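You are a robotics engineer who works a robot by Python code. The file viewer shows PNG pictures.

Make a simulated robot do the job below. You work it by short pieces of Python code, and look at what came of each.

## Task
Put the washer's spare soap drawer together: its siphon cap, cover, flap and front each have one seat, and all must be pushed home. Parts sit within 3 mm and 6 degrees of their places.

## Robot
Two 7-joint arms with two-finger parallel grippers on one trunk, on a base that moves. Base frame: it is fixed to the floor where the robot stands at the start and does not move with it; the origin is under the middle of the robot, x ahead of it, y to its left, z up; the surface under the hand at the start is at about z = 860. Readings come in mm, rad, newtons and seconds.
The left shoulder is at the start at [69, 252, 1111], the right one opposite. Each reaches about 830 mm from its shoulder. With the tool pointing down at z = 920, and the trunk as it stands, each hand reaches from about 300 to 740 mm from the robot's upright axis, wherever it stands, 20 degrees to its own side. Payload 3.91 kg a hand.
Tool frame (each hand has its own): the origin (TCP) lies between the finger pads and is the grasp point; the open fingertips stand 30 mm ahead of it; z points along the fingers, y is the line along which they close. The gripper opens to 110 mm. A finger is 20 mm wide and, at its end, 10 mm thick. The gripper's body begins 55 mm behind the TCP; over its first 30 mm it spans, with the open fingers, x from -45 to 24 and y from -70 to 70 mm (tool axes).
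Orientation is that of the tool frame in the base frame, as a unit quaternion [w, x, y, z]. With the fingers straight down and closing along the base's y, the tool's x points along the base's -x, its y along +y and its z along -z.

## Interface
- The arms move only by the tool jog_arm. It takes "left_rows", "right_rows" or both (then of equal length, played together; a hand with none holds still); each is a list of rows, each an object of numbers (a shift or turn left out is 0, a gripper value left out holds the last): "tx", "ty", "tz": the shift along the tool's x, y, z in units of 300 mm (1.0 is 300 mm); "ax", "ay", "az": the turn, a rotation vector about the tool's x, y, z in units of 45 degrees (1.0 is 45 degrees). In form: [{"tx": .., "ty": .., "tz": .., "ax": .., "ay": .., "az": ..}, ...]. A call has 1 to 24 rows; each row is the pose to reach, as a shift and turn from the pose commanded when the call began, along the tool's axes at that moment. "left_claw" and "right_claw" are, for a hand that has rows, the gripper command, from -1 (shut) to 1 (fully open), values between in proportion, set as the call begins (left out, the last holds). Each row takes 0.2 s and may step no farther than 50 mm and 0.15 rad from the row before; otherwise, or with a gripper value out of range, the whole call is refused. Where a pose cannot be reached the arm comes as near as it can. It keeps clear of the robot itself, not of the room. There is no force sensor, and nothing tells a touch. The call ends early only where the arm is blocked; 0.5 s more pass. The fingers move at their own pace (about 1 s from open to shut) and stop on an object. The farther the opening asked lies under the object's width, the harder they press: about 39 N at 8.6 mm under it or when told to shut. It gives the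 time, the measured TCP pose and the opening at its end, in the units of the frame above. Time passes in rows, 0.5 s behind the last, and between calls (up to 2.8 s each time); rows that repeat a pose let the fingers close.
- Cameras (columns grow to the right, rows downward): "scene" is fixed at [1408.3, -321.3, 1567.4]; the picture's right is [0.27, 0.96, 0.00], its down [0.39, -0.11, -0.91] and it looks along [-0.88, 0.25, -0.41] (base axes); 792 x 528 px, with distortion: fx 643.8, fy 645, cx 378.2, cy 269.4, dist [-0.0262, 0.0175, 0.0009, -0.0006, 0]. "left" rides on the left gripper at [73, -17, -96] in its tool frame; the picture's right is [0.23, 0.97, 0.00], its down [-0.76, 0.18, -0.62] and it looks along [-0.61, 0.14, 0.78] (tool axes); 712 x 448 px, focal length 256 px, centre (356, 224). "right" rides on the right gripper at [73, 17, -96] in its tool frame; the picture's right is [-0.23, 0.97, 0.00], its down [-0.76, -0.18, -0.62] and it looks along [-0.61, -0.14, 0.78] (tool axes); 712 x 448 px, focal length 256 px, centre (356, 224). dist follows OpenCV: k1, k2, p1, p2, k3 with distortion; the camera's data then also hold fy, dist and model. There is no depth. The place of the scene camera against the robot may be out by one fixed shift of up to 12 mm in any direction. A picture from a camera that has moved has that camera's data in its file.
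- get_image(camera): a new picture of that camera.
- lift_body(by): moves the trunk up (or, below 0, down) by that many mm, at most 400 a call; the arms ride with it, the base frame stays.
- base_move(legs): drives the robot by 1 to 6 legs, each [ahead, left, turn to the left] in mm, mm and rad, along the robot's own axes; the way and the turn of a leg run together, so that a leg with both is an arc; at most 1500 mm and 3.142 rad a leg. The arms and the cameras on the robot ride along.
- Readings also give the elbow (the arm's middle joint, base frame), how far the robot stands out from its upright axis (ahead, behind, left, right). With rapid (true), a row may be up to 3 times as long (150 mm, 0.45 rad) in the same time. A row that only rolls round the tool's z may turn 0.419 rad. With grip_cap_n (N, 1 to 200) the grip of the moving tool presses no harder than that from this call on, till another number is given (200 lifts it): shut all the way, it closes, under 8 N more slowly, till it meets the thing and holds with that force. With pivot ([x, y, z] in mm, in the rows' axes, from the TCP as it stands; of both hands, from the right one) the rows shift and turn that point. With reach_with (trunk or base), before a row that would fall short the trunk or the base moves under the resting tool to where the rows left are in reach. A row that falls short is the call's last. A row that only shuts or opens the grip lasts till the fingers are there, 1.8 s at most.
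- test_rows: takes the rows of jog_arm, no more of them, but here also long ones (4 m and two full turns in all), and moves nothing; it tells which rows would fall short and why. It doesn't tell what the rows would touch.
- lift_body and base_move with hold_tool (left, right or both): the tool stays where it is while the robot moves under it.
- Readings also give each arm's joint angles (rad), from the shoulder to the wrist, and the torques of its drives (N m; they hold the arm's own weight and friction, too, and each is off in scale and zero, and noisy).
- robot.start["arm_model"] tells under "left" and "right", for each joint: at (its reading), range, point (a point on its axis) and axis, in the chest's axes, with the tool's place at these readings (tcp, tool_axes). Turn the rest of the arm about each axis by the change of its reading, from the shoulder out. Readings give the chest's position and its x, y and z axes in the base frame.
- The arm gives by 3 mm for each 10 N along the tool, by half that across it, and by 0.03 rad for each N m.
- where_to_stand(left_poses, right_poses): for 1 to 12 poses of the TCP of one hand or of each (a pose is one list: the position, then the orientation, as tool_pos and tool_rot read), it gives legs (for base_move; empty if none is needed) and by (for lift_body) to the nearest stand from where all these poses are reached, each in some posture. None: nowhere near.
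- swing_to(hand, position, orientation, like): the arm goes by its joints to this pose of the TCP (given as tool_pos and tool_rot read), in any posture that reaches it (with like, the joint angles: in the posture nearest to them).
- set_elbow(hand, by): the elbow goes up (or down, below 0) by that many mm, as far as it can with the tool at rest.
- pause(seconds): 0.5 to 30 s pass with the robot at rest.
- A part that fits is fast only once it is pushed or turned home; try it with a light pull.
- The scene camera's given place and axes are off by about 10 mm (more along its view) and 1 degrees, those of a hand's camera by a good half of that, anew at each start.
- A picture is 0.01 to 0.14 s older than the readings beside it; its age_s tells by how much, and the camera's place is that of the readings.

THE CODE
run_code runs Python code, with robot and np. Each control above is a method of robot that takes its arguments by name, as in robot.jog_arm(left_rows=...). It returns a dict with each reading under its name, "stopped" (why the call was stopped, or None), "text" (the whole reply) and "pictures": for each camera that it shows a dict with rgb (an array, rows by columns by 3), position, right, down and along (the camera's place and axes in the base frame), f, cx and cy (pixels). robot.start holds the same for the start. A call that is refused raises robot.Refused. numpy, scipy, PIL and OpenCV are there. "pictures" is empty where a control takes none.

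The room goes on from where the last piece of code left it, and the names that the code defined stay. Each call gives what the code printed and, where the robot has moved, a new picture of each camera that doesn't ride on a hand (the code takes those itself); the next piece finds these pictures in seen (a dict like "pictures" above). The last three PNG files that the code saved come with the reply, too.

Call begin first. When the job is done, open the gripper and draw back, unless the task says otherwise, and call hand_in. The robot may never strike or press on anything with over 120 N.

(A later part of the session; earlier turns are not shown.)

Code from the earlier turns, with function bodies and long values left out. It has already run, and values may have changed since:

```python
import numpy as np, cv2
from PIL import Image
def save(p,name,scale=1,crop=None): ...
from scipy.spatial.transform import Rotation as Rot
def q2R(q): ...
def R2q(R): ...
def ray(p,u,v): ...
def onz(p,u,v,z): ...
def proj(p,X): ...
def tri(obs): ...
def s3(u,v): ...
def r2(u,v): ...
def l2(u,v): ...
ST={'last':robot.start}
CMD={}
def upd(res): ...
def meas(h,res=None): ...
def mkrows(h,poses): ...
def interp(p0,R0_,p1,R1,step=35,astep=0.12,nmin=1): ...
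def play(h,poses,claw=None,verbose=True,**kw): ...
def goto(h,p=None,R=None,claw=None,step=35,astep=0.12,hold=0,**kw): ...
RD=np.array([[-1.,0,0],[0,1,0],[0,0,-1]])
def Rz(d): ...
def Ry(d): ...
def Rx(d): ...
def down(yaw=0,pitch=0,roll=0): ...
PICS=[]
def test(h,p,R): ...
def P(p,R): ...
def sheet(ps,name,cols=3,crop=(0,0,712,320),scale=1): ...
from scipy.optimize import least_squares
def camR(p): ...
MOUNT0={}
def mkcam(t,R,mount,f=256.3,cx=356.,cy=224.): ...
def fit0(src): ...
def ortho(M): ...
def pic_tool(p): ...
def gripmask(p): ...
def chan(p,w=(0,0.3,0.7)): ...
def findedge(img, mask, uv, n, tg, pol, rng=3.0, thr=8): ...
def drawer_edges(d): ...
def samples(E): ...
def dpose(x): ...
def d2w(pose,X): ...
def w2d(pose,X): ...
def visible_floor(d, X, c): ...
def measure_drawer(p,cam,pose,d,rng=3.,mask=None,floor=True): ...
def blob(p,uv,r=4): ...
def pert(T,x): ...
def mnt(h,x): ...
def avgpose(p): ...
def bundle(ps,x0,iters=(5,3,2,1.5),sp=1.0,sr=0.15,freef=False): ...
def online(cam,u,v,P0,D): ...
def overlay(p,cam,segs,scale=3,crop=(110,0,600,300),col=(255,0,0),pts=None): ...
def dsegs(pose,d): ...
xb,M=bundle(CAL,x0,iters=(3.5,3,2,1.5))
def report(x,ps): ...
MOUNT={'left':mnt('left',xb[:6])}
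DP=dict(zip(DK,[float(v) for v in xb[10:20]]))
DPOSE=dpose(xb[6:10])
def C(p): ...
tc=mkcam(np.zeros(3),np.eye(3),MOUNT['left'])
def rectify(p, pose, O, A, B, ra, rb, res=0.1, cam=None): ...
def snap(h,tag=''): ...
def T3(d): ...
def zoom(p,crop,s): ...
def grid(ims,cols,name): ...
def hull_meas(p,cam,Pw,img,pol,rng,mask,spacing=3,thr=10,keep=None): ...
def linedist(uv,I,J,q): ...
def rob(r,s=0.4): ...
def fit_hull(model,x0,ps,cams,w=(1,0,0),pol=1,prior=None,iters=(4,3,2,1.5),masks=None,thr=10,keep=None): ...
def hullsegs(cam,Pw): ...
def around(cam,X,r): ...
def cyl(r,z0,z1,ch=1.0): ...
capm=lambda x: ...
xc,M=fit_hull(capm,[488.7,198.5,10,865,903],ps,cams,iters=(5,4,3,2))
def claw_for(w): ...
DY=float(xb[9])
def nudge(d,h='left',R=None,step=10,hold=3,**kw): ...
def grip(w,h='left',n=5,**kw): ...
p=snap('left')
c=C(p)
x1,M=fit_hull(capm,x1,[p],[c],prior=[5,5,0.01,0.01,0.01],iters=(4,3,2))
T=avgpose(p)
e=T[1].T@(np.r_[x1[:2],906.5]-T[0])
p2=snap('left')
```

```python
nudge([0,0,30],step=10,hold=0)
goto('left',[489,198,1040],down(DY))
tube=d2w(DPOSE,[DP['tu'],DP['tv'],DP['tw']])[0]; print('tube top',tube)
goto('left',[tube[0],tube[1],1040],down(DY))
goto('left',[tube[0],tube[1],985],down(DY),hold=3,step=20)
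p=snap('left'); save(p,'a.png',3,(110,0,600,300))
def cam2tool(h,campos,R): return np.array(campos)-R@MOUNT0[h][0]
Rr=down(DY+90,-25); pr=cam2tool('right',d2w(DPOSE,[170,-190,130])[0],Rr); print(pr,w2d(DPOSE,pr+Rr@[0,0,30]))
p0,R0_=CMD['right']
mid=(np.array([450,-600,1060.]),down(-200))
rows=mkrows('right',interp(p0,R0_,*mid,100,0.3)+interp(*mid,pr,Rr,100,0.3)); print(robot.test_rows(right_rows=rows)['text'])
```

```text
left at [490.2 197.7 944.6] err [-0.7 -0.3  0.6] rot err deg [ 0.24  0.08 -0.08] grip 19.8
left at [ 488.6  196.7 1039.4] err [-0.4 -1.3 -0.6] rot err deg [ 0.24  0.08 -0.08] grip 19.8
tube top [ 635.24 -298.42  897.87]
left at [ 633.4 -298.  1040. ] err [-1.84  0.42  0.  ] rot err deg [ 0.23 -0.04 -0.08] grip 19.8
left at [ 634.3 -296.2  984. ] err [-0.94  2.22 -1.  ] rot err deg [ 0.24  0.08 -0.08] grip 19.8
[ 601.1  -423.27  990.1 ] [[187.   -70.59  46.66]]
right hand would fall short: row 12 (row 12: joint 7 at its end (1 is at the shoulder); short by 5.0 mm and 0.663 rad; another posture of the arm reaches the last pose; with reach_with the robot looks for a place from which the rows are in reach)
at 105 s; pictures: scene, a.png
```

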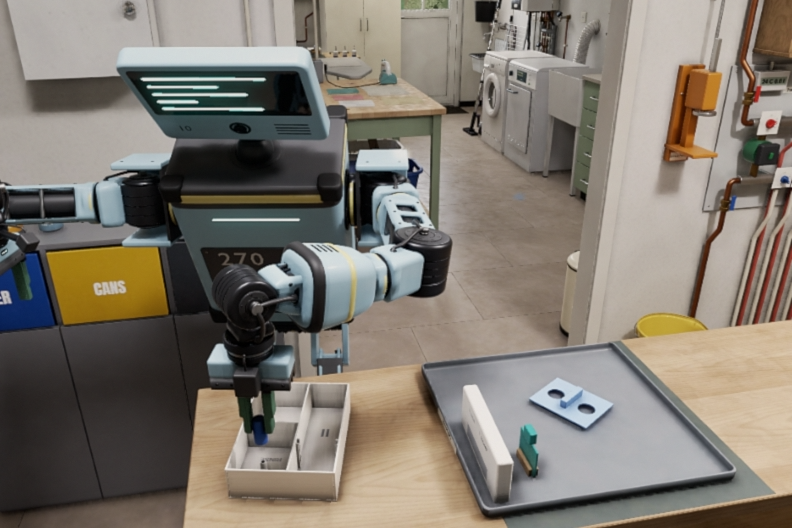

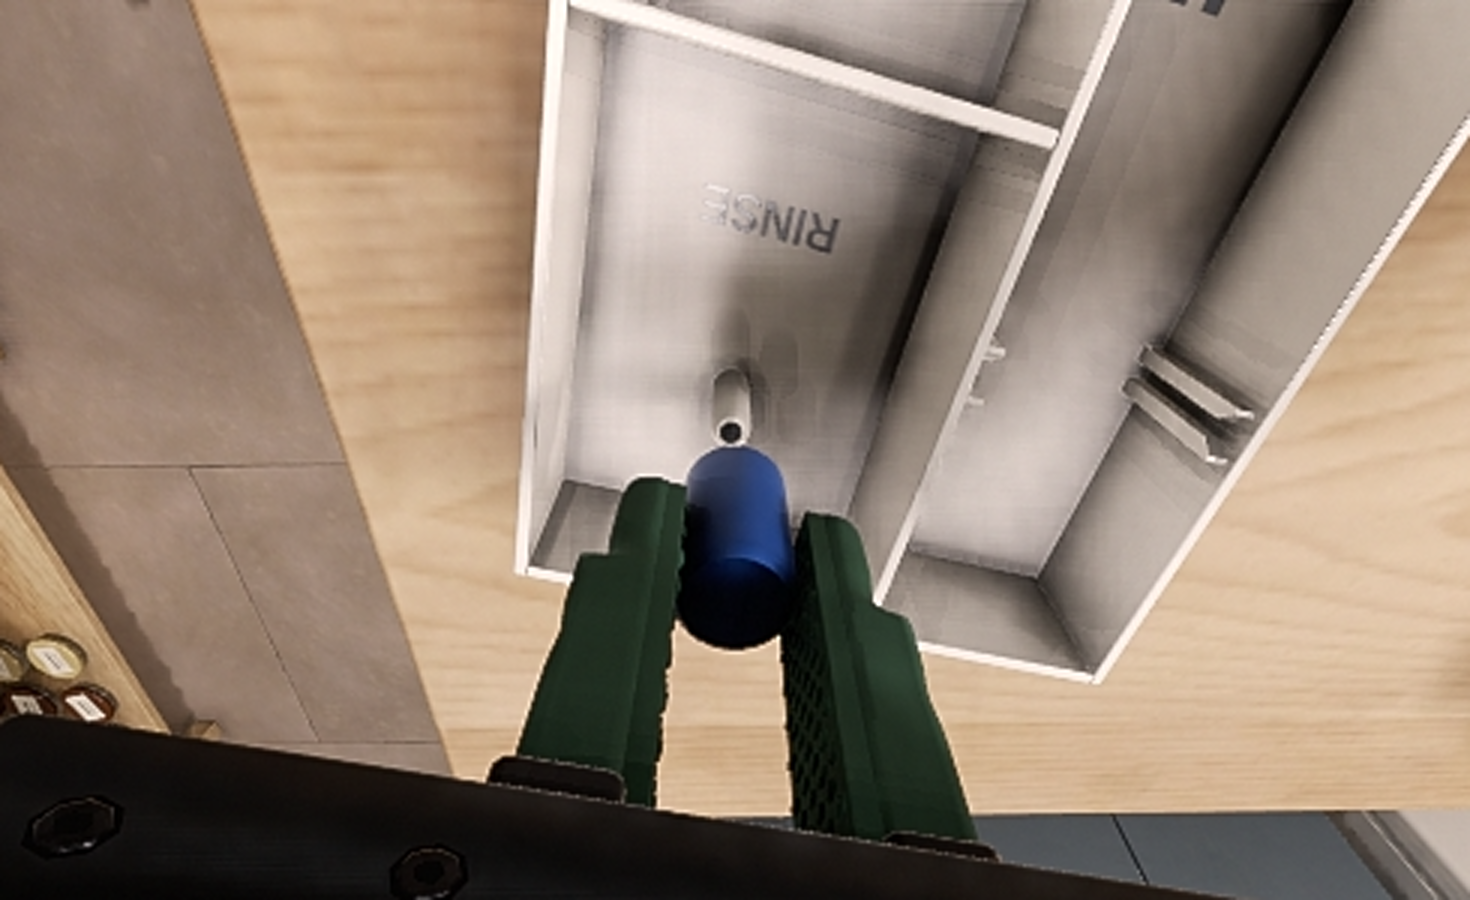

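```python
def partmask(p,extra=None):
    im=p['rgb'].astype(int); r,g,b=im[...,0],im[...,1],im[...,2]
    m=((b>r+22)|(g>r+15)).astype(np.uint8); m=cv2.morphologyEx(m,cv2.MORPH_OPEN,np.ones((3,3),np.uint8))
    if extra is not None:
        for uv in extra: cv2.fillConvexPoly(m,cv2.convexHull(np.clip(uv,-2000,2000).astype(np.int32)),1)
    return (cv2.dilate(m,np.ones((7,7),np.uint8))>0)|gripmask(p)
def locate(p,extra=None,iters=(4,2.5,1.5,1.5),tiltsd=0.1,show=True,pose0=None,cull=None):
    # drawer pose as seen from this picture's (read) tool pose; returns drawer pose in the world
    pose0=pose0 or DPOSE
    cam=mkcam(*avgpose(p),MOUNT[p['cam']]); mask=partmask(p,extra); x=np.zeros(6); cen=np.array([110,80,0.]); Xs=samples(drawer_edges(DP))[0]
    def ps(x):
        R=Rot.from_rotvec(x[3:]).as_matrix()@pose0[1]; return (d2w(pose0,cen)[0]+x[:3]-R@cen,R)
    for rng in iters:
        idx,uv,n=measure_drawer(p,cam,ps(x),DP,rng,mask)
        if cull is not None:
            k=cull(Xs[idx]); idx,uv,n=idx[k],uv[k],n[k]
        f=lambda x: np.r_[rob(((proj(cam,d2w(ps(x),Xs[idx]))-uv)*n).sum(1),0.3)*0.6,x[:3]/5,np.degrees(x[3:5])/tiltsd,np.degrees(x[5])/2]
        s=least_squares(f,x,x_scale=[1,1,1,.005,.005,.005]); x=s.x
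    r=((proj(cam,d2w(ps(x),Xs[idx]))-uv)*n).sum(1)
    pose=ps(x); p['dpose']=pose; T=avgpose(p)
    p['rel']=(w2d(pose,T[0])[0],pose[1].T@T[1]); p['edgepts']=uv
    if show: print('#%d drawer shift'%p['id'],x[:3],np.degrees(x[3:]),'n',len(idx),'med px %.2f'%np.median(np.abs(r)),'| tool in drawer',p['rel'][0],'rot',Rot.from_matrix(p['rel'][1]@RD.T).as_euler('xyz',degrees=True))
    return pose
def showfit(p,name='a.png',more=(),scale=3,crop=(110,0,600,300)):
    cam=mkcam(*avgpose(p),MOUNT[p['cam']])
    im=overlay(p,cam,dsegs(p['dpose'],DP)+list(more),scale,crop,pts=p['edgepts'])
    if name: Image.fromarray(im).save(name)
    return im
p=PICS[-1]; locate(p); 
# cap in the tool frame
capt=lambda x: (cyl(10.41,0,40.2)*[1,1,-1]+[0,0,20.1])@Rot.from_rotvec([0,np.radians(x[3]),0]).as_matrix().T+[x[0],x[1],x[2]]
def greenmask(p):
    im=p['rgb'].astype(int); r,g,b=im[...,0],im[...,1],im[...,2]
    m=((g>r+4)&(g>b+3)).astype(np.uint8); m=cv2.morphologyEx(m,cv2.MORPH_OPEN,np.ones((3,3),np.uint8))
    return cv2.dilate(m,np.ones((7,7),np.uint8))>0
xh,M=fit_hull(capt,[0.35,0,29.3,0],[p],[tc],prior=[2,2,0.3,2],masks=[greenmask(p)],iters=(2,1.5))
bot=np.array([xh[0],xh[1],xh[2]])+Rot.from_rotvec([0,np.radians(xh[3]),0]).apply([0,0,20.1])
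print('cap bottom in tool',bot,'in drawer',d2w(p['rel'],bot),'tube',DP['tu'],DP['tv'],DP['tw'])
cam=C(p); b=blob(p,proj(cam,d2w(p['dpose'],[DP['tu'],DP['tv'],DP['tw']]))[0]); print('tube seen',w2d(p['dpose'],onz(cam,*b,d2w(p['dpose'],[DP['tu'],DP['tv'],DP['tw']])[0][2])))
showfit(p); Image.fromarray(overlay(p,tc,hullsegs(tc,capt(xh)),6,(300,110,420,240),pts=M[0][2])).save('b.png')
```

```text
#43 drawer shift [ 0.28  0.68 -0.64] [-0.01  0.07 -0.03] n 86 med px 0.11 | tool in drawer [178.9   46.28  68.23] rot [ 0.22  0.05 -0.04]
fit [ 0.26 -0.12 29.3   0.27] per view rms [0.18]
cap bottom in tool [ 0.36 -0.12 49.4 ] in drawer [[178.5   46.36  18.83]] tube 180.1388444791453 45.97818563292386 -18.38413161611176
tube seen [[180.    45.72 -18.38]]
at 105 s; pictures: a.png, b.png
```

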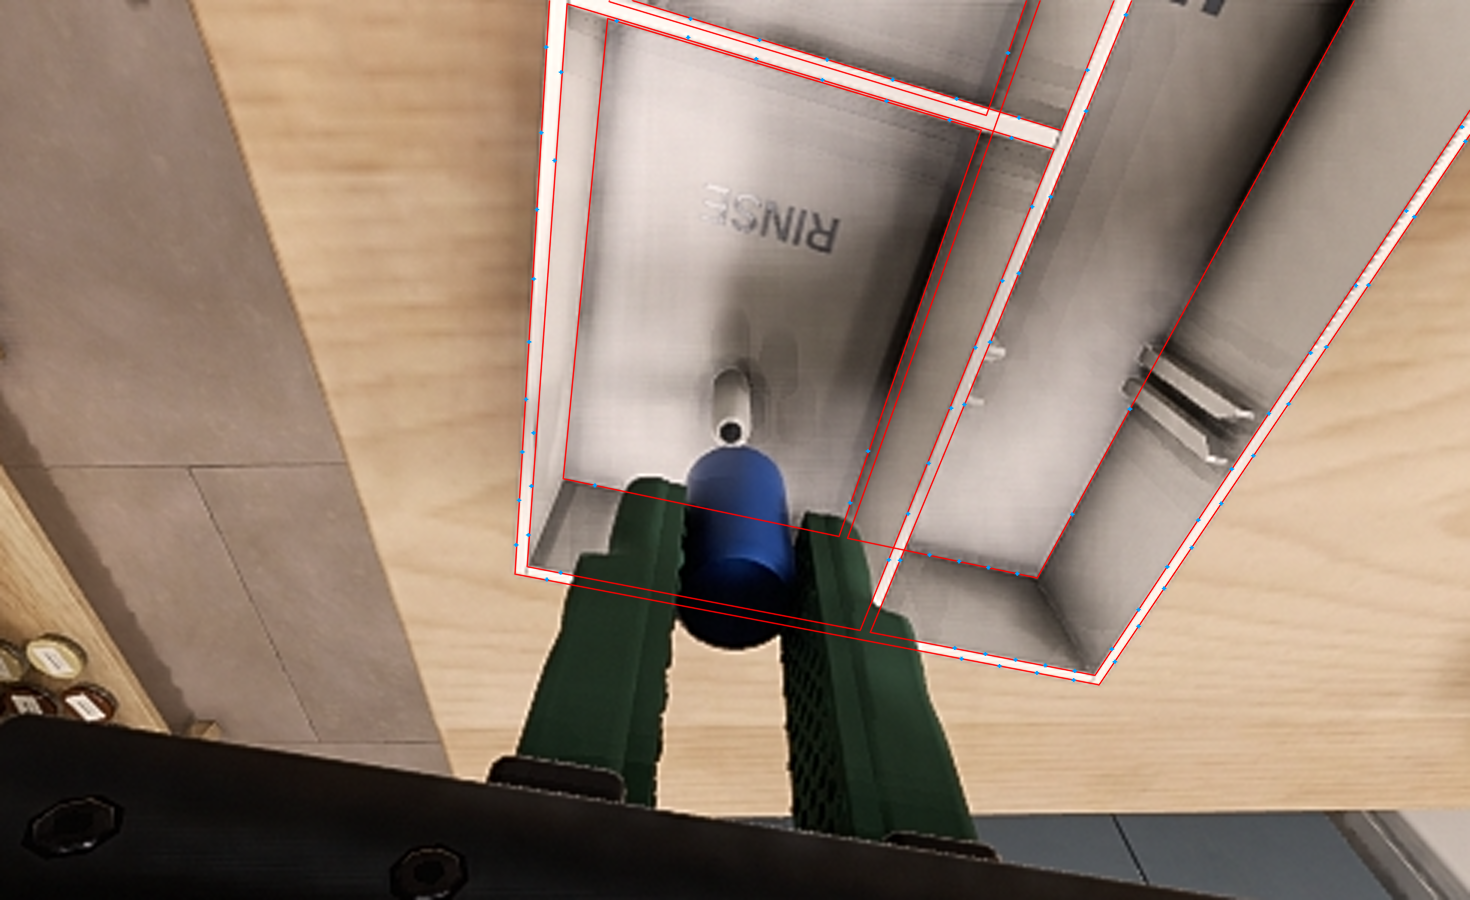

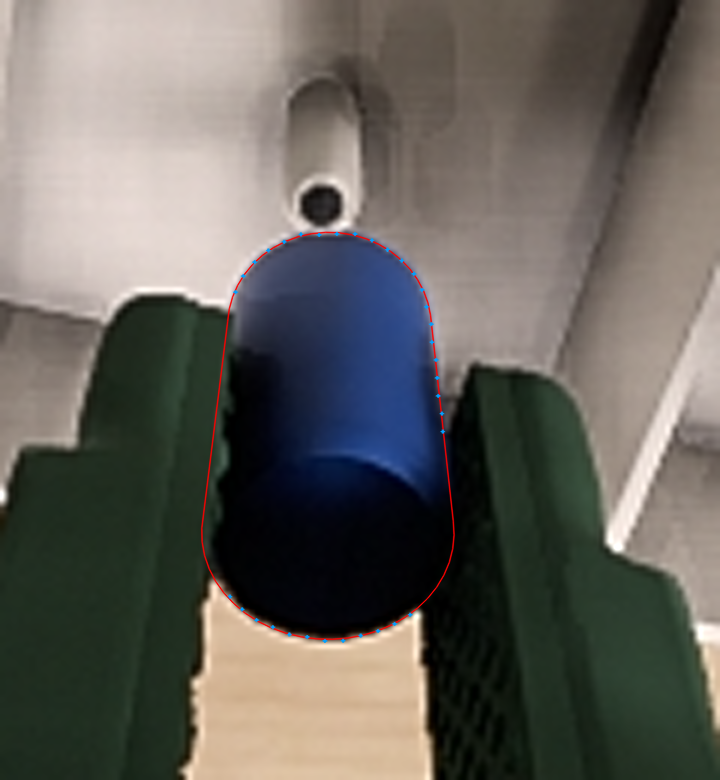

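```python
def dn(d,**kw):  # nudge in drawer axes
    return nudge(DPOSE[1]@np.array(d,float),**kw)
def look(pt,extra=None,**kw):
    p=snap('left'); locate(p,extra,**kw); q=d2w(p['rel'],pt)[0]
    T=avgpose(p); print('   point in drawer',q,'| read - cmd (drawer axes)',DPOSE[1].T@(T[0]-CMD['left'][0]),'torques',ST['last']['left_joint torques'])
    return p,q
tgt=np.array([180.1,45.9,-14])
q=d2w(p['rel'],bot)[0]
dn(tgt-q+[0,0,1],verbose=False); p,q=look(bot)
for i in range(3):
    if np.abs(tgt-q)[:2].max()<0.35: break
    dn((tgt-q)*[1,1,0.7],verbose=False); p,q=look(bot)
showfit(p)
```

```text
#44 drawer shift [-0.61 -0.26 -0.37] [-0.01  0.03 -0.03] n 83 med px 0.16 | tool in drawer [182.27  44.41  36.02] rot [ 0.2   0.08 -0.02]
   point in drawer [181.85  44.46 -13.38] | read - cmd (drawer axes) [ 0.05 -1.58 -1.29] torques [19.42, -1.69, 8.15, 0.57, -0.16, -0.25, -0.07]
#45 drawer shift [-0.05  0.3   0.42] [0.   0.04 0.  ] n 83 med px 0.13 | tool in drawer [180.1   46.29  36.02] rot [ 0.21  0.1  -0.03]
   point in drawer [179.65  46.36 -13.38] | read - cmd (drawer axes) [-0.01 -0.39 -0.08] torques [19.14, -1.84, 7.91, 0.32, -0.13, -0.21, -0.06]
#46 drawer shift [-0.05  0.24  0.45] [0.   0.05 0.01] n 83 med px 0.15 | tool in drawer [180.11  46.24  36.05] rot [ 0.21  0.09 -0.05]
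   point in drawer [179.68  46.31 -13.34] | read - cmd (drawer axes) [-0.41 -0.03  0.41] torques [18.97, -1.15, 8.14, 0.49, -0.19, -0.2, -0.07]
#47 drawer shift [-0.82 -0.09 -0.53] [ 0.01  0.05 -0.01] n 84 med px 0.16 | tool in drawer [181.17  45.22  36.07] rot [ 0.19  0.1  -0.05]
   point in drawer [180.73  45.27 -13.33] | read - cmd (drawer axes) [-0.4  -1.23 -0.11] torques [19.53, -0.88, 8.03, 0.56, -0.16, -0.13, -0.11]
at 109 s; pictures: scene, a.png
```

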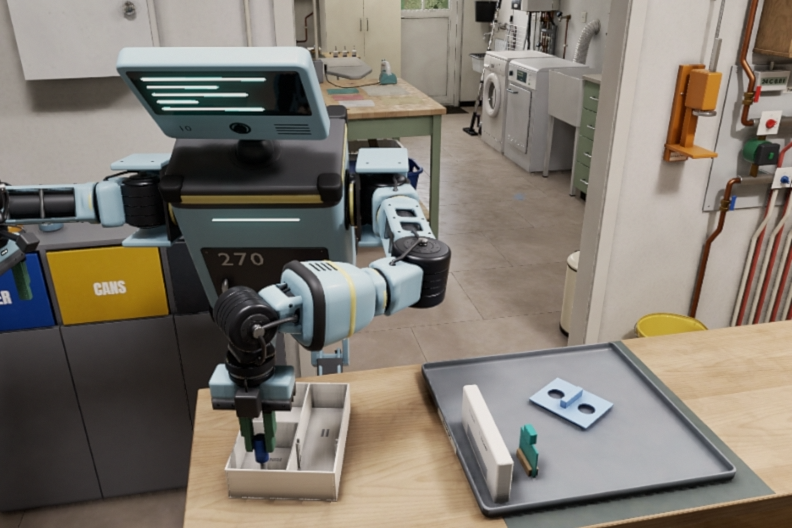

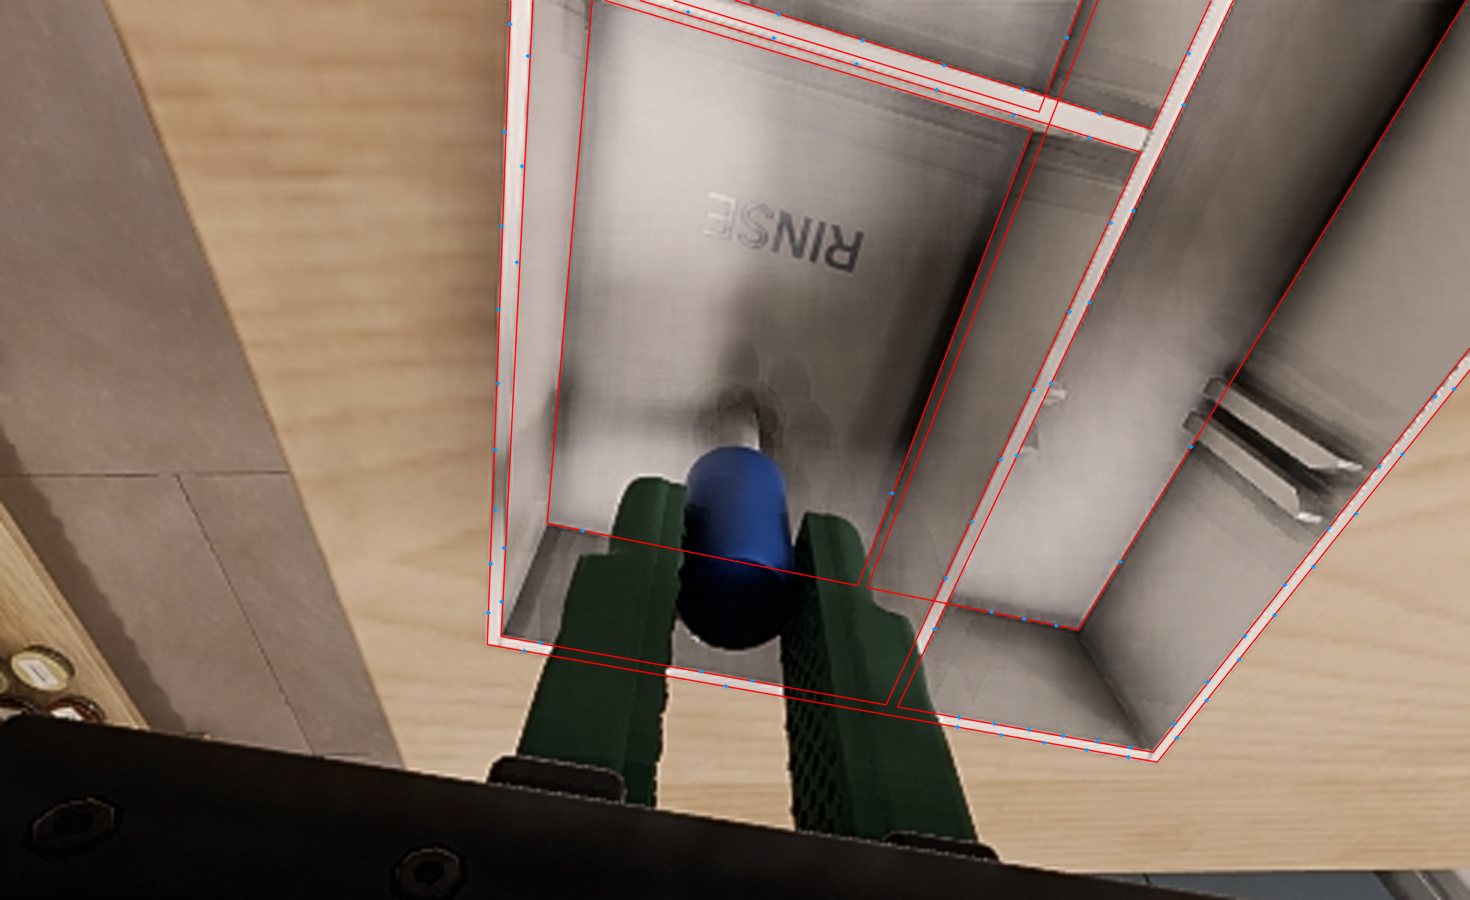

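```python
def descend(pt,tgt,q,wend,step=4,lagmax=2.0,gain=0.6,extra=None,**kw):
    # lag: how much higher the held point stands than commanded, from the start of this call
    c0=CMD['left'][0][2]; w0=q[2]; p=None
    while q[2]>wend+0.3:
        dz=-min(step,q[2]-wend)
        d=np.clip((np.array(tgt[:2])-q[:2])*gain,-1,1)
        res=dn([d[0],d[1],dz],verbose=False,step=2,hold=2); p,q=look(pt,extra,**kw)
        lag=(q[2]-w0)-(CMD['left'][0][2]-c0); print('   lag %.2f'%lag)
        if lag>lagmax or res['stopped']: break
    return p,q
p,q=descend(bot,tgt,q,-34)
showfit(p)
```

```text
#48 drawer shift [ 0.34 -0.06 -0.37] [0.01 0.04 0.01] n 82 med px 0.17 | tool in drawer [180.12  46.2   31.15] rot [ 0.21  0.07 -0.04]
   point in drawer [179.7   46.26 -18.25] | read - cmd (drawer axes) [ 0.02 -0.22 -0.86] torques [18.78, -0.88, 7.98, 0.69, -0.15, -0.2, -0.05]
   lag -0.92
#49 drawer shift [-0.65  0.07  0.39] [ 0.    0.06 -0.02] n 80 med px 0.15 | tool in drawer [181.05  45.82  26.61] rot [ 0.19  0.08 -0.05]
   point in drawer [180.62  45.86 -22.79] | read - cmd (drawer axes) [-0.29 -0.61 -0.65] torques [18.78, -0.56, 8.23, 0.16, -0.15, -0.18, -0.08]
   lag -1.46
#50 drawer shift [-0.61 -0.03  0.31] [ 0.03  0.04 -0.07] n 83 med px 0.19 | tool in drawer [180.32  45.83  22.92] rot [0.24 0.09 0.  ]
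   point in drawer [179.88  45.91 -26.48] | read - cmd (drawer axes) [-0.68 -0.78 -0.42] torques [18.79, -0.99, 7.89, 0.6, -0.14, -0.16, -0.05]
   lag -1.15
#51 drawer shift [-0.79 -0.3   0.88] [ 0.02  0.05 -0.04] n 81 med px 0.17 | tool in drawer [180.22  45.77  20.32] rot [ 0.2   0.1  -0.04]
   point in drawer [179.78  45.82 -29.08] | read - cmd (drawer axes) [-0.96 -1.1   1.55] torques [19.54, -1.31, 8.19, 0.48, -0.12, -0.17, -0.05]
   lag 0.25
#52 drawer shift [0.23 0.13 0.34] [ 0.03  0.03 -0.04] n 76 med px 0.18 | tool in drawer [181.27  45.79  15.24] rot [ 0.2   0.09 -0.02]
   point in drawer [180.83  45.85 -34.16] | read - cmd (drawer axes) [ 0.72 -0.4  -0.06] torques [19.08, -1.66, 7.94, 0.51, -0.18, -0.22, -0.03]
   lag -0.83
at 115 s; pictures: scene, a.png
```

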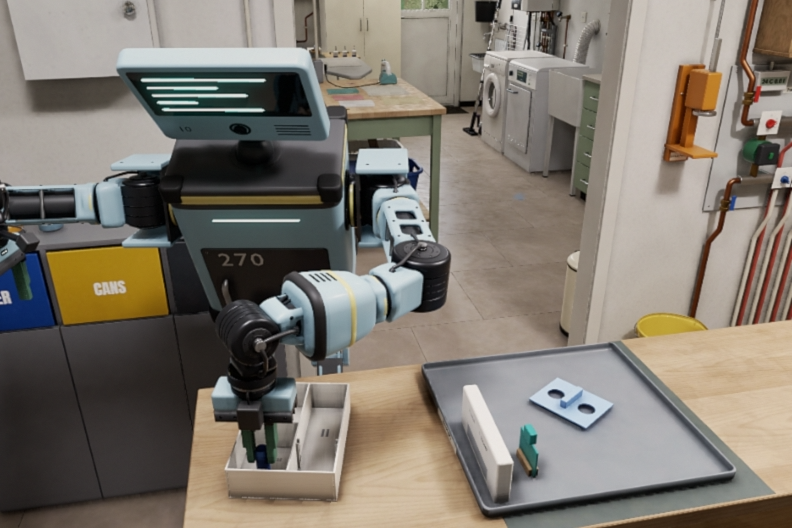

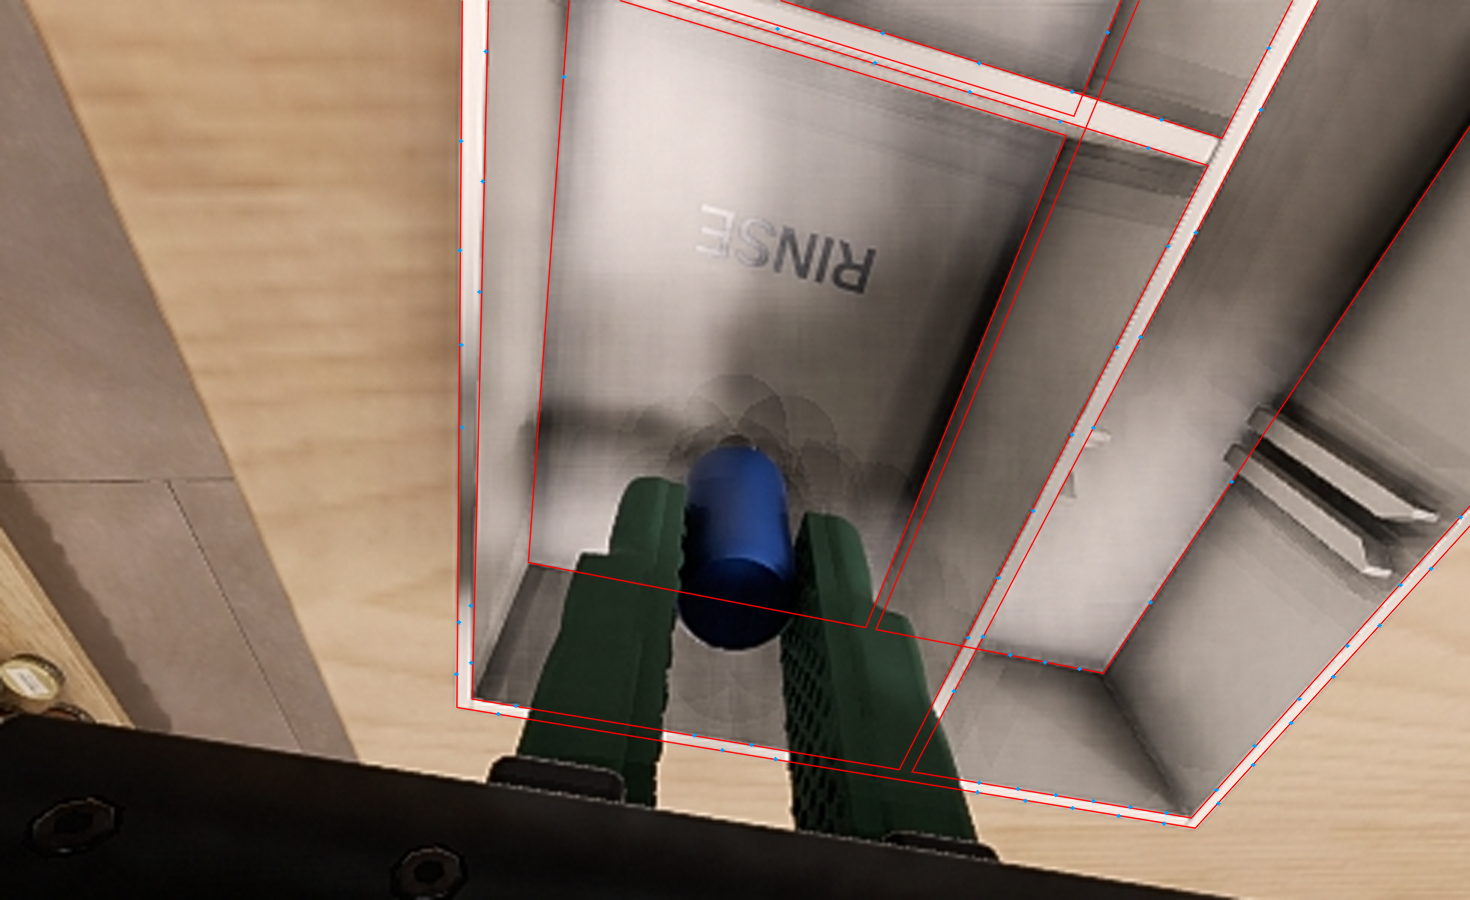

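```python
p,q=descend(bot,tgt,q,-53,step=3,lagmax=2.0,gain=0.4)
xh2,M=fit_hull(capt,xh,[p],[tc],prior=[0.3,2,3,0.3],masks=[greenmask(p)],iters=(2,1.5))
showfit(p)
```

```text
#53 drawer shift [0.11 0.72 0.36] [ 0.06  0.04 -0.05] n 75 med px 0.23 | tool in drawer [181.03  45.2   12.  ] rot [0.31 0.11 0.03]
   point in drawer [180.58  45.35 -37.4 ] | read - cmd (drawer axes) [ 0.47 -0.51 -0.32] torques [19.65, -1.41, 8.04, 0.82, -0.16, -0.08, -0.02]
   lag -0.24
#54 drawer shift [-0.57 -0.1   0.65] [ 0.03  0.05 -0.06] n 73 med px 0.20 | tool in drawer [180.91  46.     8.86] rot [0.19 0.06 0.  ]
   point in drawer [180.51  46.04 -40.54] | read - cmd (drawer axes) [ 0.14 -0.92 -0.16] torques [18.99, -0.65, 7.95, 0.59, -0.17, -0.18, -0.09]
   lag -0.38
#55 drawer shift [-0.43  0.34  0.25] [ 0.05  0.05 -0.02] n 70 med px 0.17 | tool in drawer [180.91  46.07   5.92] rot [ 0.21  0.1  -0.  ]
   point in drawer [180.46  46.13 -43.48] | read - cmd (drawer axes) [ 0.32 -0.29 -0.51] torques [19.04, -1.1, 7.92, 0.37, -0.16, -0.19, -0.07]
   lag -0.31
#56 drawer shift [ 0.07 -0.01  0.68] [ 0.02  0.05 -0.09] n 58 med px 0.24 | tool in drawer [180.25  46.     2.95] rot [0.25 0.12 0.04]
   point in drawer [179.79  46.09 -46.45] | read - cmd (drawer axes) [ 0.35 -0.53 -0.02] torques [19.03, -1.61, 7.91, 0.62, -0.15, -0.24, -0.08]
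   lag -0.29
#57 drawer shift [ 0.66 -0.62  0.93] [-0.01  0.03 -0.08] n 51 med px 0.21 | tool in drawer [180.4   45.35   0.08] rot [0.2  0.08 0.06]
   point in drawer [179.98  45.4  -49.32] | read - cmd (drawer axes) [ 1.13 -1.48  0.41] torques [19.03, -0.76, 8.09, 0.77, -0.14, -0.2, -0.09]
   lag -0.16
#58 drawer shift [0.09 0.25 0.24] [-0.    0.03 -0.07] n 51 med px 0.24 | tool in drawer [180.43  45.4   -2.59] rot [0.21 0.09 0.04]
   point in drawer [180.    45.46 -51.99] | read - cmd (drawer axes) [ 0.3  -0.97  0.04] torques [19.09, -1.49, 7.5, 0.52, -0.16, -0.16, -0.1]
   lag 0.18
#59 drawer shift [ 0.11 -0.17  0.19] [ 0.01  0.02 -0.14] n 52 med px 0.32 | tool in drawer [180.41  46.23  -3.24] rot [0.18 0.09 0.1 ]
   point in drawer [179.98  46.27 -52.63] | read - cmd (drawer axes) [ 0.35 -0.78  0.36] torques [18.56, -0.94, 7.73, 0.52, -0.15, -0.22, -0.12]
   lag 0.54
#60 drawer shift [ 0.12 -0.17  0.16] [ 0.    0.02 -0.1 ] n 50 med px 0.27 | tool in drawer [180.38  46.21  -3.26] rot [0.19 0.09 0.08]
   point in drawer [179.95  46.25 -52.66] | read - cmd (drawer axes) [ 0.3  -0.62  0.68] torques [17.98, -1.63, 7.0, 0.43, -0.16, -0.21, -0.08]
   lag 0.88
#61 drawer shift [-0.15  0.16 -0.3 ] [-0.01  0.02 -0.14] n 50 med px 0.22 | tool in drawer [180.36  45.62  -3.36] rot [0.3  0.12 0.11]
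   point in drawer [179.9   45.76 -52.76] | read - cmd (drawer axes) [-0.16 -0.88  0.46] torques [18.19, -1.93, 7.33, 0.52, -0.09, 0.0, -0.05]
   lag 1.13
fit [ 0.23 -0.23 29.42  0.31] per view rms [0.55]
at 122 s; pictures: scene, a.png
```

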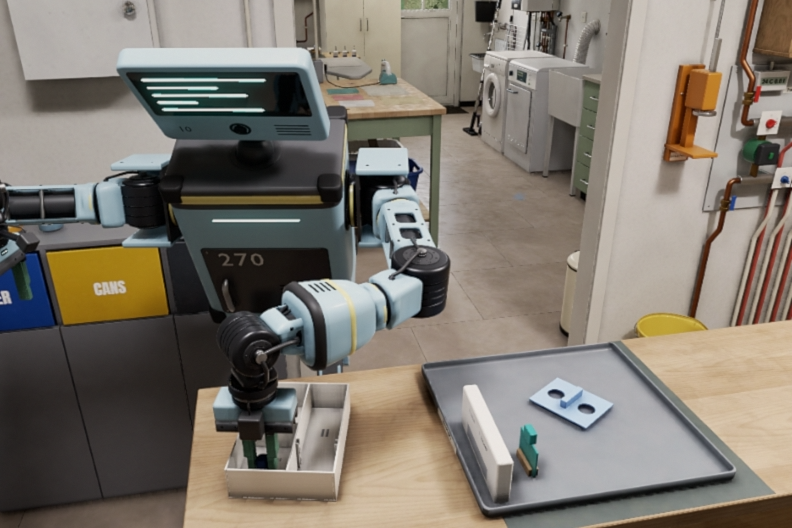

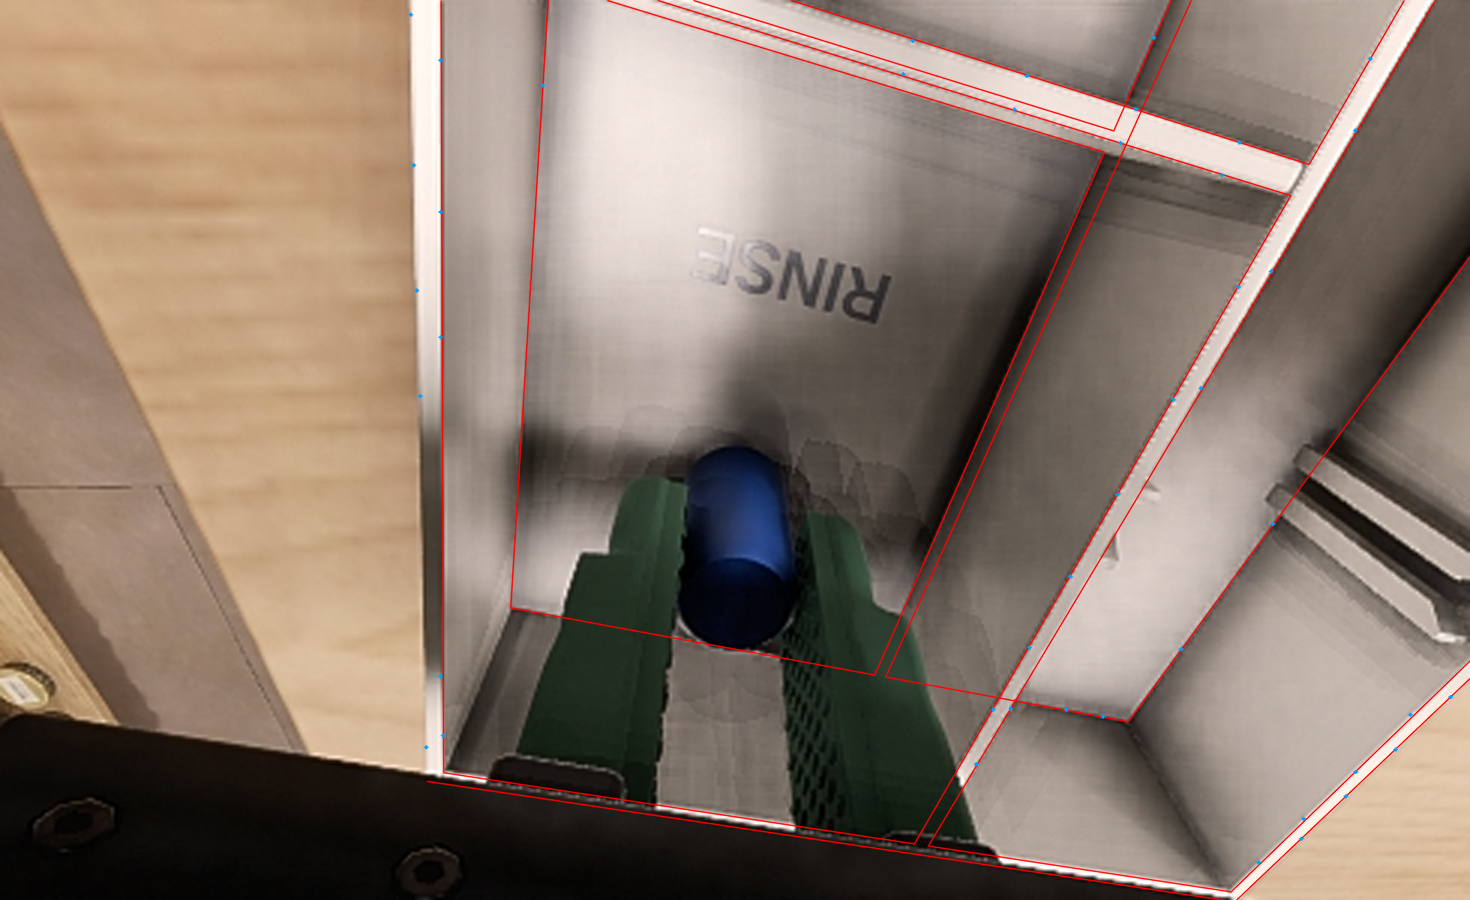

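```python
for i in range(4):
    res=dn([0,0,-2],verbose=False,step=1,hold=3); p,q=look(bot)
    xh2,M=fit_hull(capt,xh,[p],[tc],prior=[0.3,2,3,0.3],masks=[greenmask(p)],iters=(3,2,1.5))
    if res['stopped']: break
print(ST['last']['text'])
showfit(p)
```

```text
#62 drawer shift [-0.55 -0.36  0.74] [ 0.    0.03 -0.16] n 53 med px 0.23 | tool in drawer [180.28  45.79  -3.39] rot [0.14 0.02 0.06]
   point in drawer [179.9   45.79 -52.78] | read - cmd (drawer axes) [-0.48 -1.36  3.47] torques [16.43, -0.56, 5.89, 0.27, -0.26, -0.33, -0.08]
fit [ 0.19 -0.32 29.49  0.26] per view rms [0.38]
#63 drawer shift [-0.56 -0.43  0.66] [-0.01  0.03 -0.12] n 49 med px 0.27 | tool in drawer [180.29  45.82  -3.32] rot [ 0.11 -0.08  0.07]
   point in drawer [180.    45.79 -52.72] | read - cmd (drawer axes) [-0.42 -1.36  5.46] torques [13.78, -0.53, 4.02, 0.16, -0.22, -0.25, -0.08]
fit [ 0.25 -0.25 29.51  0.33] per view rms [0.49]
#64 drawer shift [-0.67 -0.54  0.79] [-0.    0.04 -0.13] n 51 med px 0.27 | tool in drawer [180.39  45.81  -3.42] rot [ 0.2  -0.02  0.14]
   point in drawer [180.05  45.86 -52.82] | read - cmd (drawer axes) [-0.4  -1.52  7.47] torques [12.11, -2.08, 3.53, 0.49, -0.13, 0.26, -0.05]
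fit [ 0.32 -0.26 29.32  0.38] per view rms [0.47]
#65 drawer shift [-0.57 -1.4   0.51] [-0.    0.03 -0.07] n 52 med px 0.24 | tool in drawer [180.36  45.85  -3.31] rot [ 0.14 -0.12  0.14]
   point in drawer [180.11  45.84 -52.71] | read - cmd (drawer axes) [-0.02 -2.19  9.31] torques [11.15, -1.57, 3.02, 0.26, -0.11, 0.22, -0.04]
fit [ 0.32 -0.22 29.35  0.39] per view rms [0.45]
time_s: 126.8
left_tool_pos: [634.4, -298.8, 912.9]
left_tool_rot: [0.001, 0.158, 0.987, 0.001]
left_grip_width: 19.8
left_joint angles: [1.958, 0.265, -1.504, 1.25, 1.471, -1.587, 0.951]
left_joint torques: [11.15, -1.57, 3.02, 0.26, -0.11, 0.22, -0.04]
left_elbow: [517.1, -13.1, 1102.2]
right_tool_pos: [298.1, -691.1, 1061.3]
right_tool_rot: [0.001, 0.804, 0.595, 0.002]
right_grip_width: 109.9
right_joint angles: [2.138, 1.403, -1.265, 2.112, -1.347, 1.894, -0.819]
right_joint torques: [9.59, -1.85, 7.55, -0.79, 0.01, 0.06, -0.11]
right_elbow: [26.7, -791.2, 1148.0]
left joints allow a turn about the tool's z of: [3.84, -2.094]
trunk travel left (down, up): [-395.0, 119.0]
robot x, y, heading: [51.0, -200.5, -0.286]
stands out: [639.0, 294.0, 380.0, 645.0]
chest position: [95.7, -211.2, 1140.1]
chest axes: [[0.8506, -0.2557, -0.4595], [0.2879, 0.9577, 0.0], [0.4401, -0.1323, 0.8882]]
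at 127 s; pictures: scene, a.png
```

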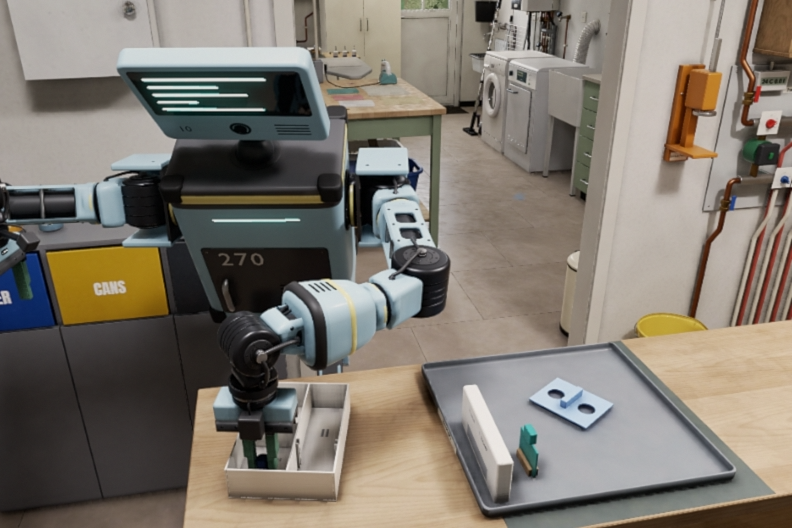

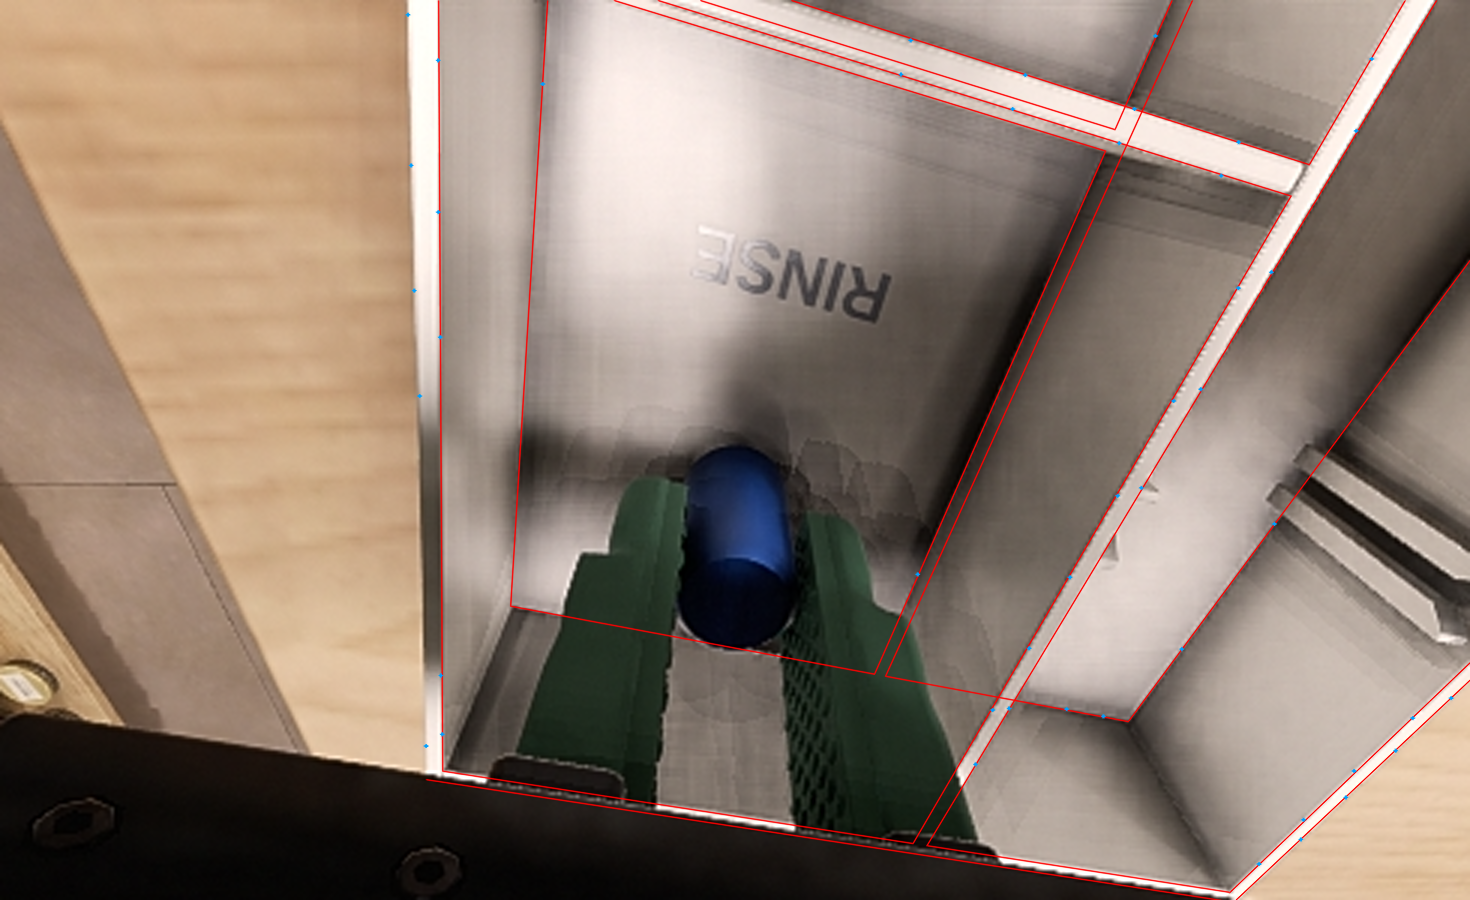

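```python
dn([0,-0.5,8.5],verbose=False,step=2,hold=3); p,q=look(bot)
for i in range(3):
    dn([0,0,1.5],verbose=False,step=1,hold=3); p,q=look(bot,tiltsd=0.7)
xh2,M=fit_hull(capt,xh,[p],[tc],prior=[0.3,2,3,0.3],masks=[greenmask(p)],iters=(3,2,1.5))
showfit(p)
```

```text
#66 drawer shift [-0.58 -1.34  0.55] [-0.01  0.03 -0.12] n 51 med px 0.21 | tool in drawer [180.71  45.91  -3.1 ] rot [ 0.14 -0.02  0.13]
   point in drawer [180.37  45.91 -52.5 ] | read - cmd (drawer axes) [ 0.26 -1.62  1.06] torques [17.4, -1.99, 6.9, 0.78, -0.02, -0.25, -0.04]
#67 drawer shift [-0.24 -0.59  0.31] [ 0.03  0.08 -0.08] n 51 med px 0.22 | tool in drawer [180.69  45.84  -3.11] rot [ 0.18 -0.08  0.07]
   point in drawer [180.4   45.87 -52.51] | read - cmd (drawer axes) [ 0.35 -0.83 -0.76] torques [19.63, -1.61, 7.99, 0.8, -0.18, -0.18, -0.06]
#68 drawer shift [-0.27  0.38  1.02] [-0.15 -0.26  0.11] n 50 med px 0.23 | tool in drawer [180.75  45.89  -3.04] rot [ 0.11  0.15 -0.04]
   point in drawer [180.27  45.87 -52.43] | read - cmd (drawer axes) [ 0.21  0.36 -0.98] torques [20.3, -1.35, 8.86, 0.51, -0.08, -0.31, -0.06]
#69 drawer shift [ 0.13  0.49 -0.4 ] [ 0.69 -1.08  0.1 ] n 42 med px 0.26 | tool in drawer [181.01  44.22   0.11] rot [-0.86  0.74 -0.08]
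   point in drawer [180.02  43.35 -49.27] | read - cmd (drawer axes) [ 0.79 -1.1  -0.77] torques [20.25, -1.66, 8.66, 0.53, -0.09, -0.27, -0.1]
fit [ 0.02 -0.29 29.51  0.16] per view rms [0.48]
at 132 s; pictures: scene, a.png
```

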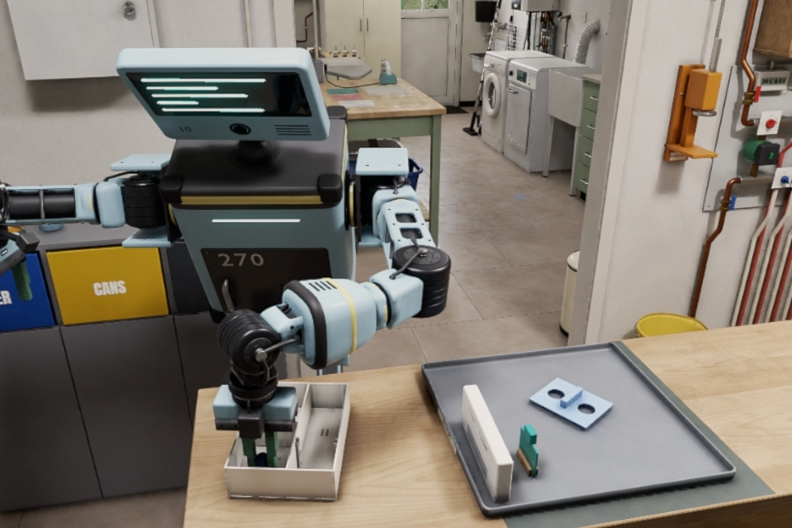

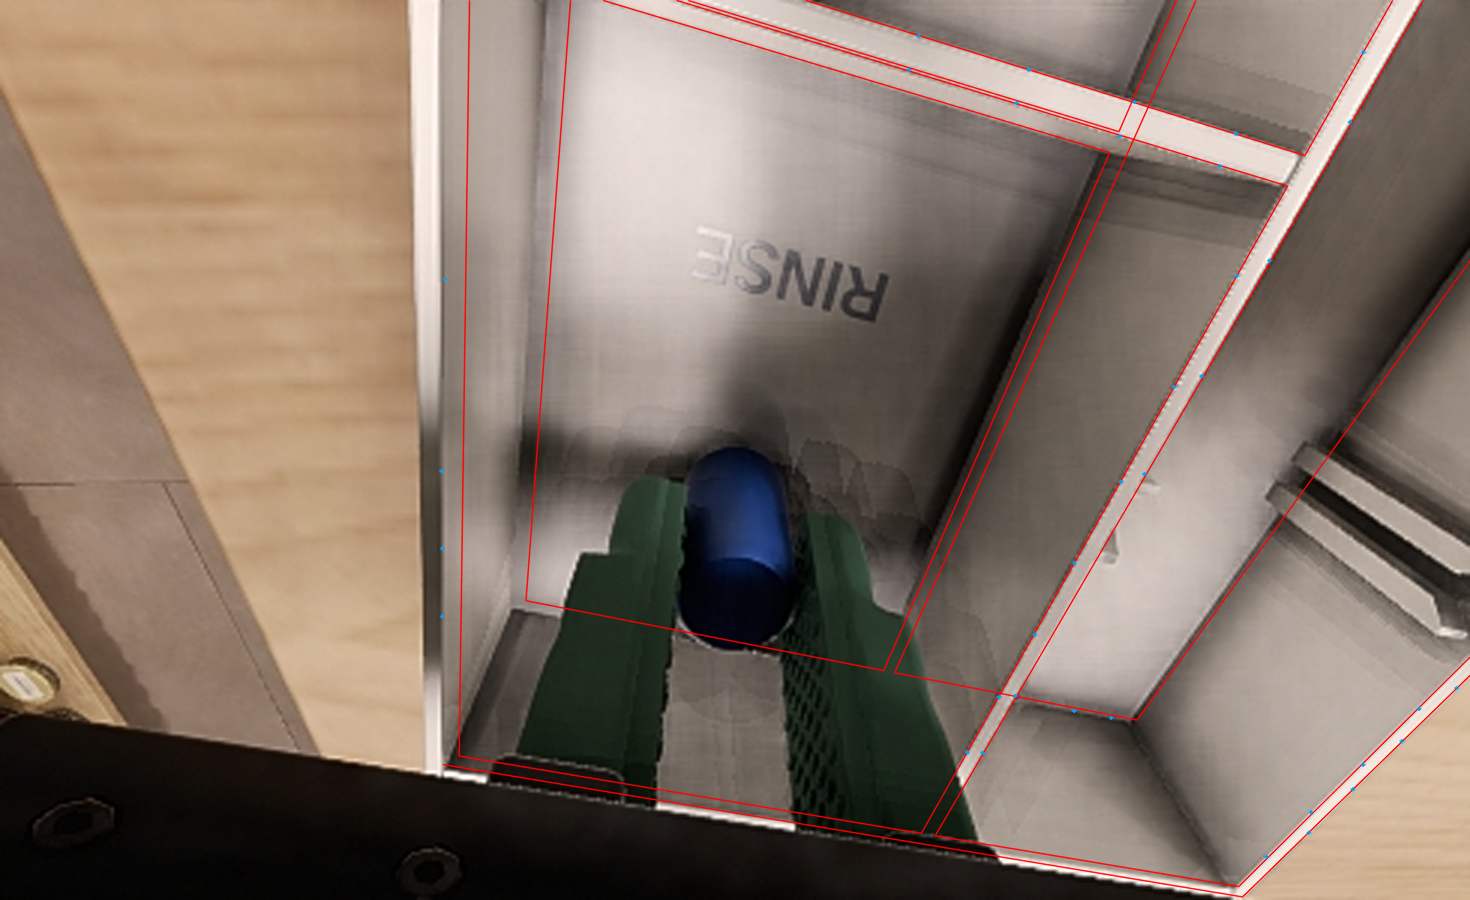

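```python
def from_rel(p,rel):
    T=avgpose(p); R=T[1]@rel[1].T; return (T[0]-R@rel[0],R)
p=PICS[69]; locate(p,pose0=from_rel(p,PICS[68]['rel']),tiltsd=0.7)
for i in (66,67,68,69): print(i,'tool z',avgpose(PICS[i])[0][2],'rim z at tube',d2w(PICS[i]['dpose'],[180,46,0])[0][2],'cap bottom',d2w(PICS[i]['rel'],bot)[0])
showfit(p)
```

```text
#69 drawer shift [-0.12  0.01 -0.54] [-0.14 -0.42  0.  ] n 51 med px 0.32 | tool in drawer [180.85  45.91  -3.05] rot [ 0.11  0.59 -0.04]
66 tool z 913.6725582949534 rim z at tube 916.7711749681964 cap bottom [180.37  45.91 -52.5 ]
67 tool z 913.3500817092456 rim z at tube 916.4619945541219 cap bottom [180.4   45.87 -52.51]
68 tool z 914.6276495073655 rim z at tube 917.6593263786102 cap bottom [180.27  45.87 -52.43]
69 tool z 916.3410845229989 rim z at tube 919.3793182802809 cap bottom [179.98  45.89 -52.44]
at 132 s; pictures: a.png
```

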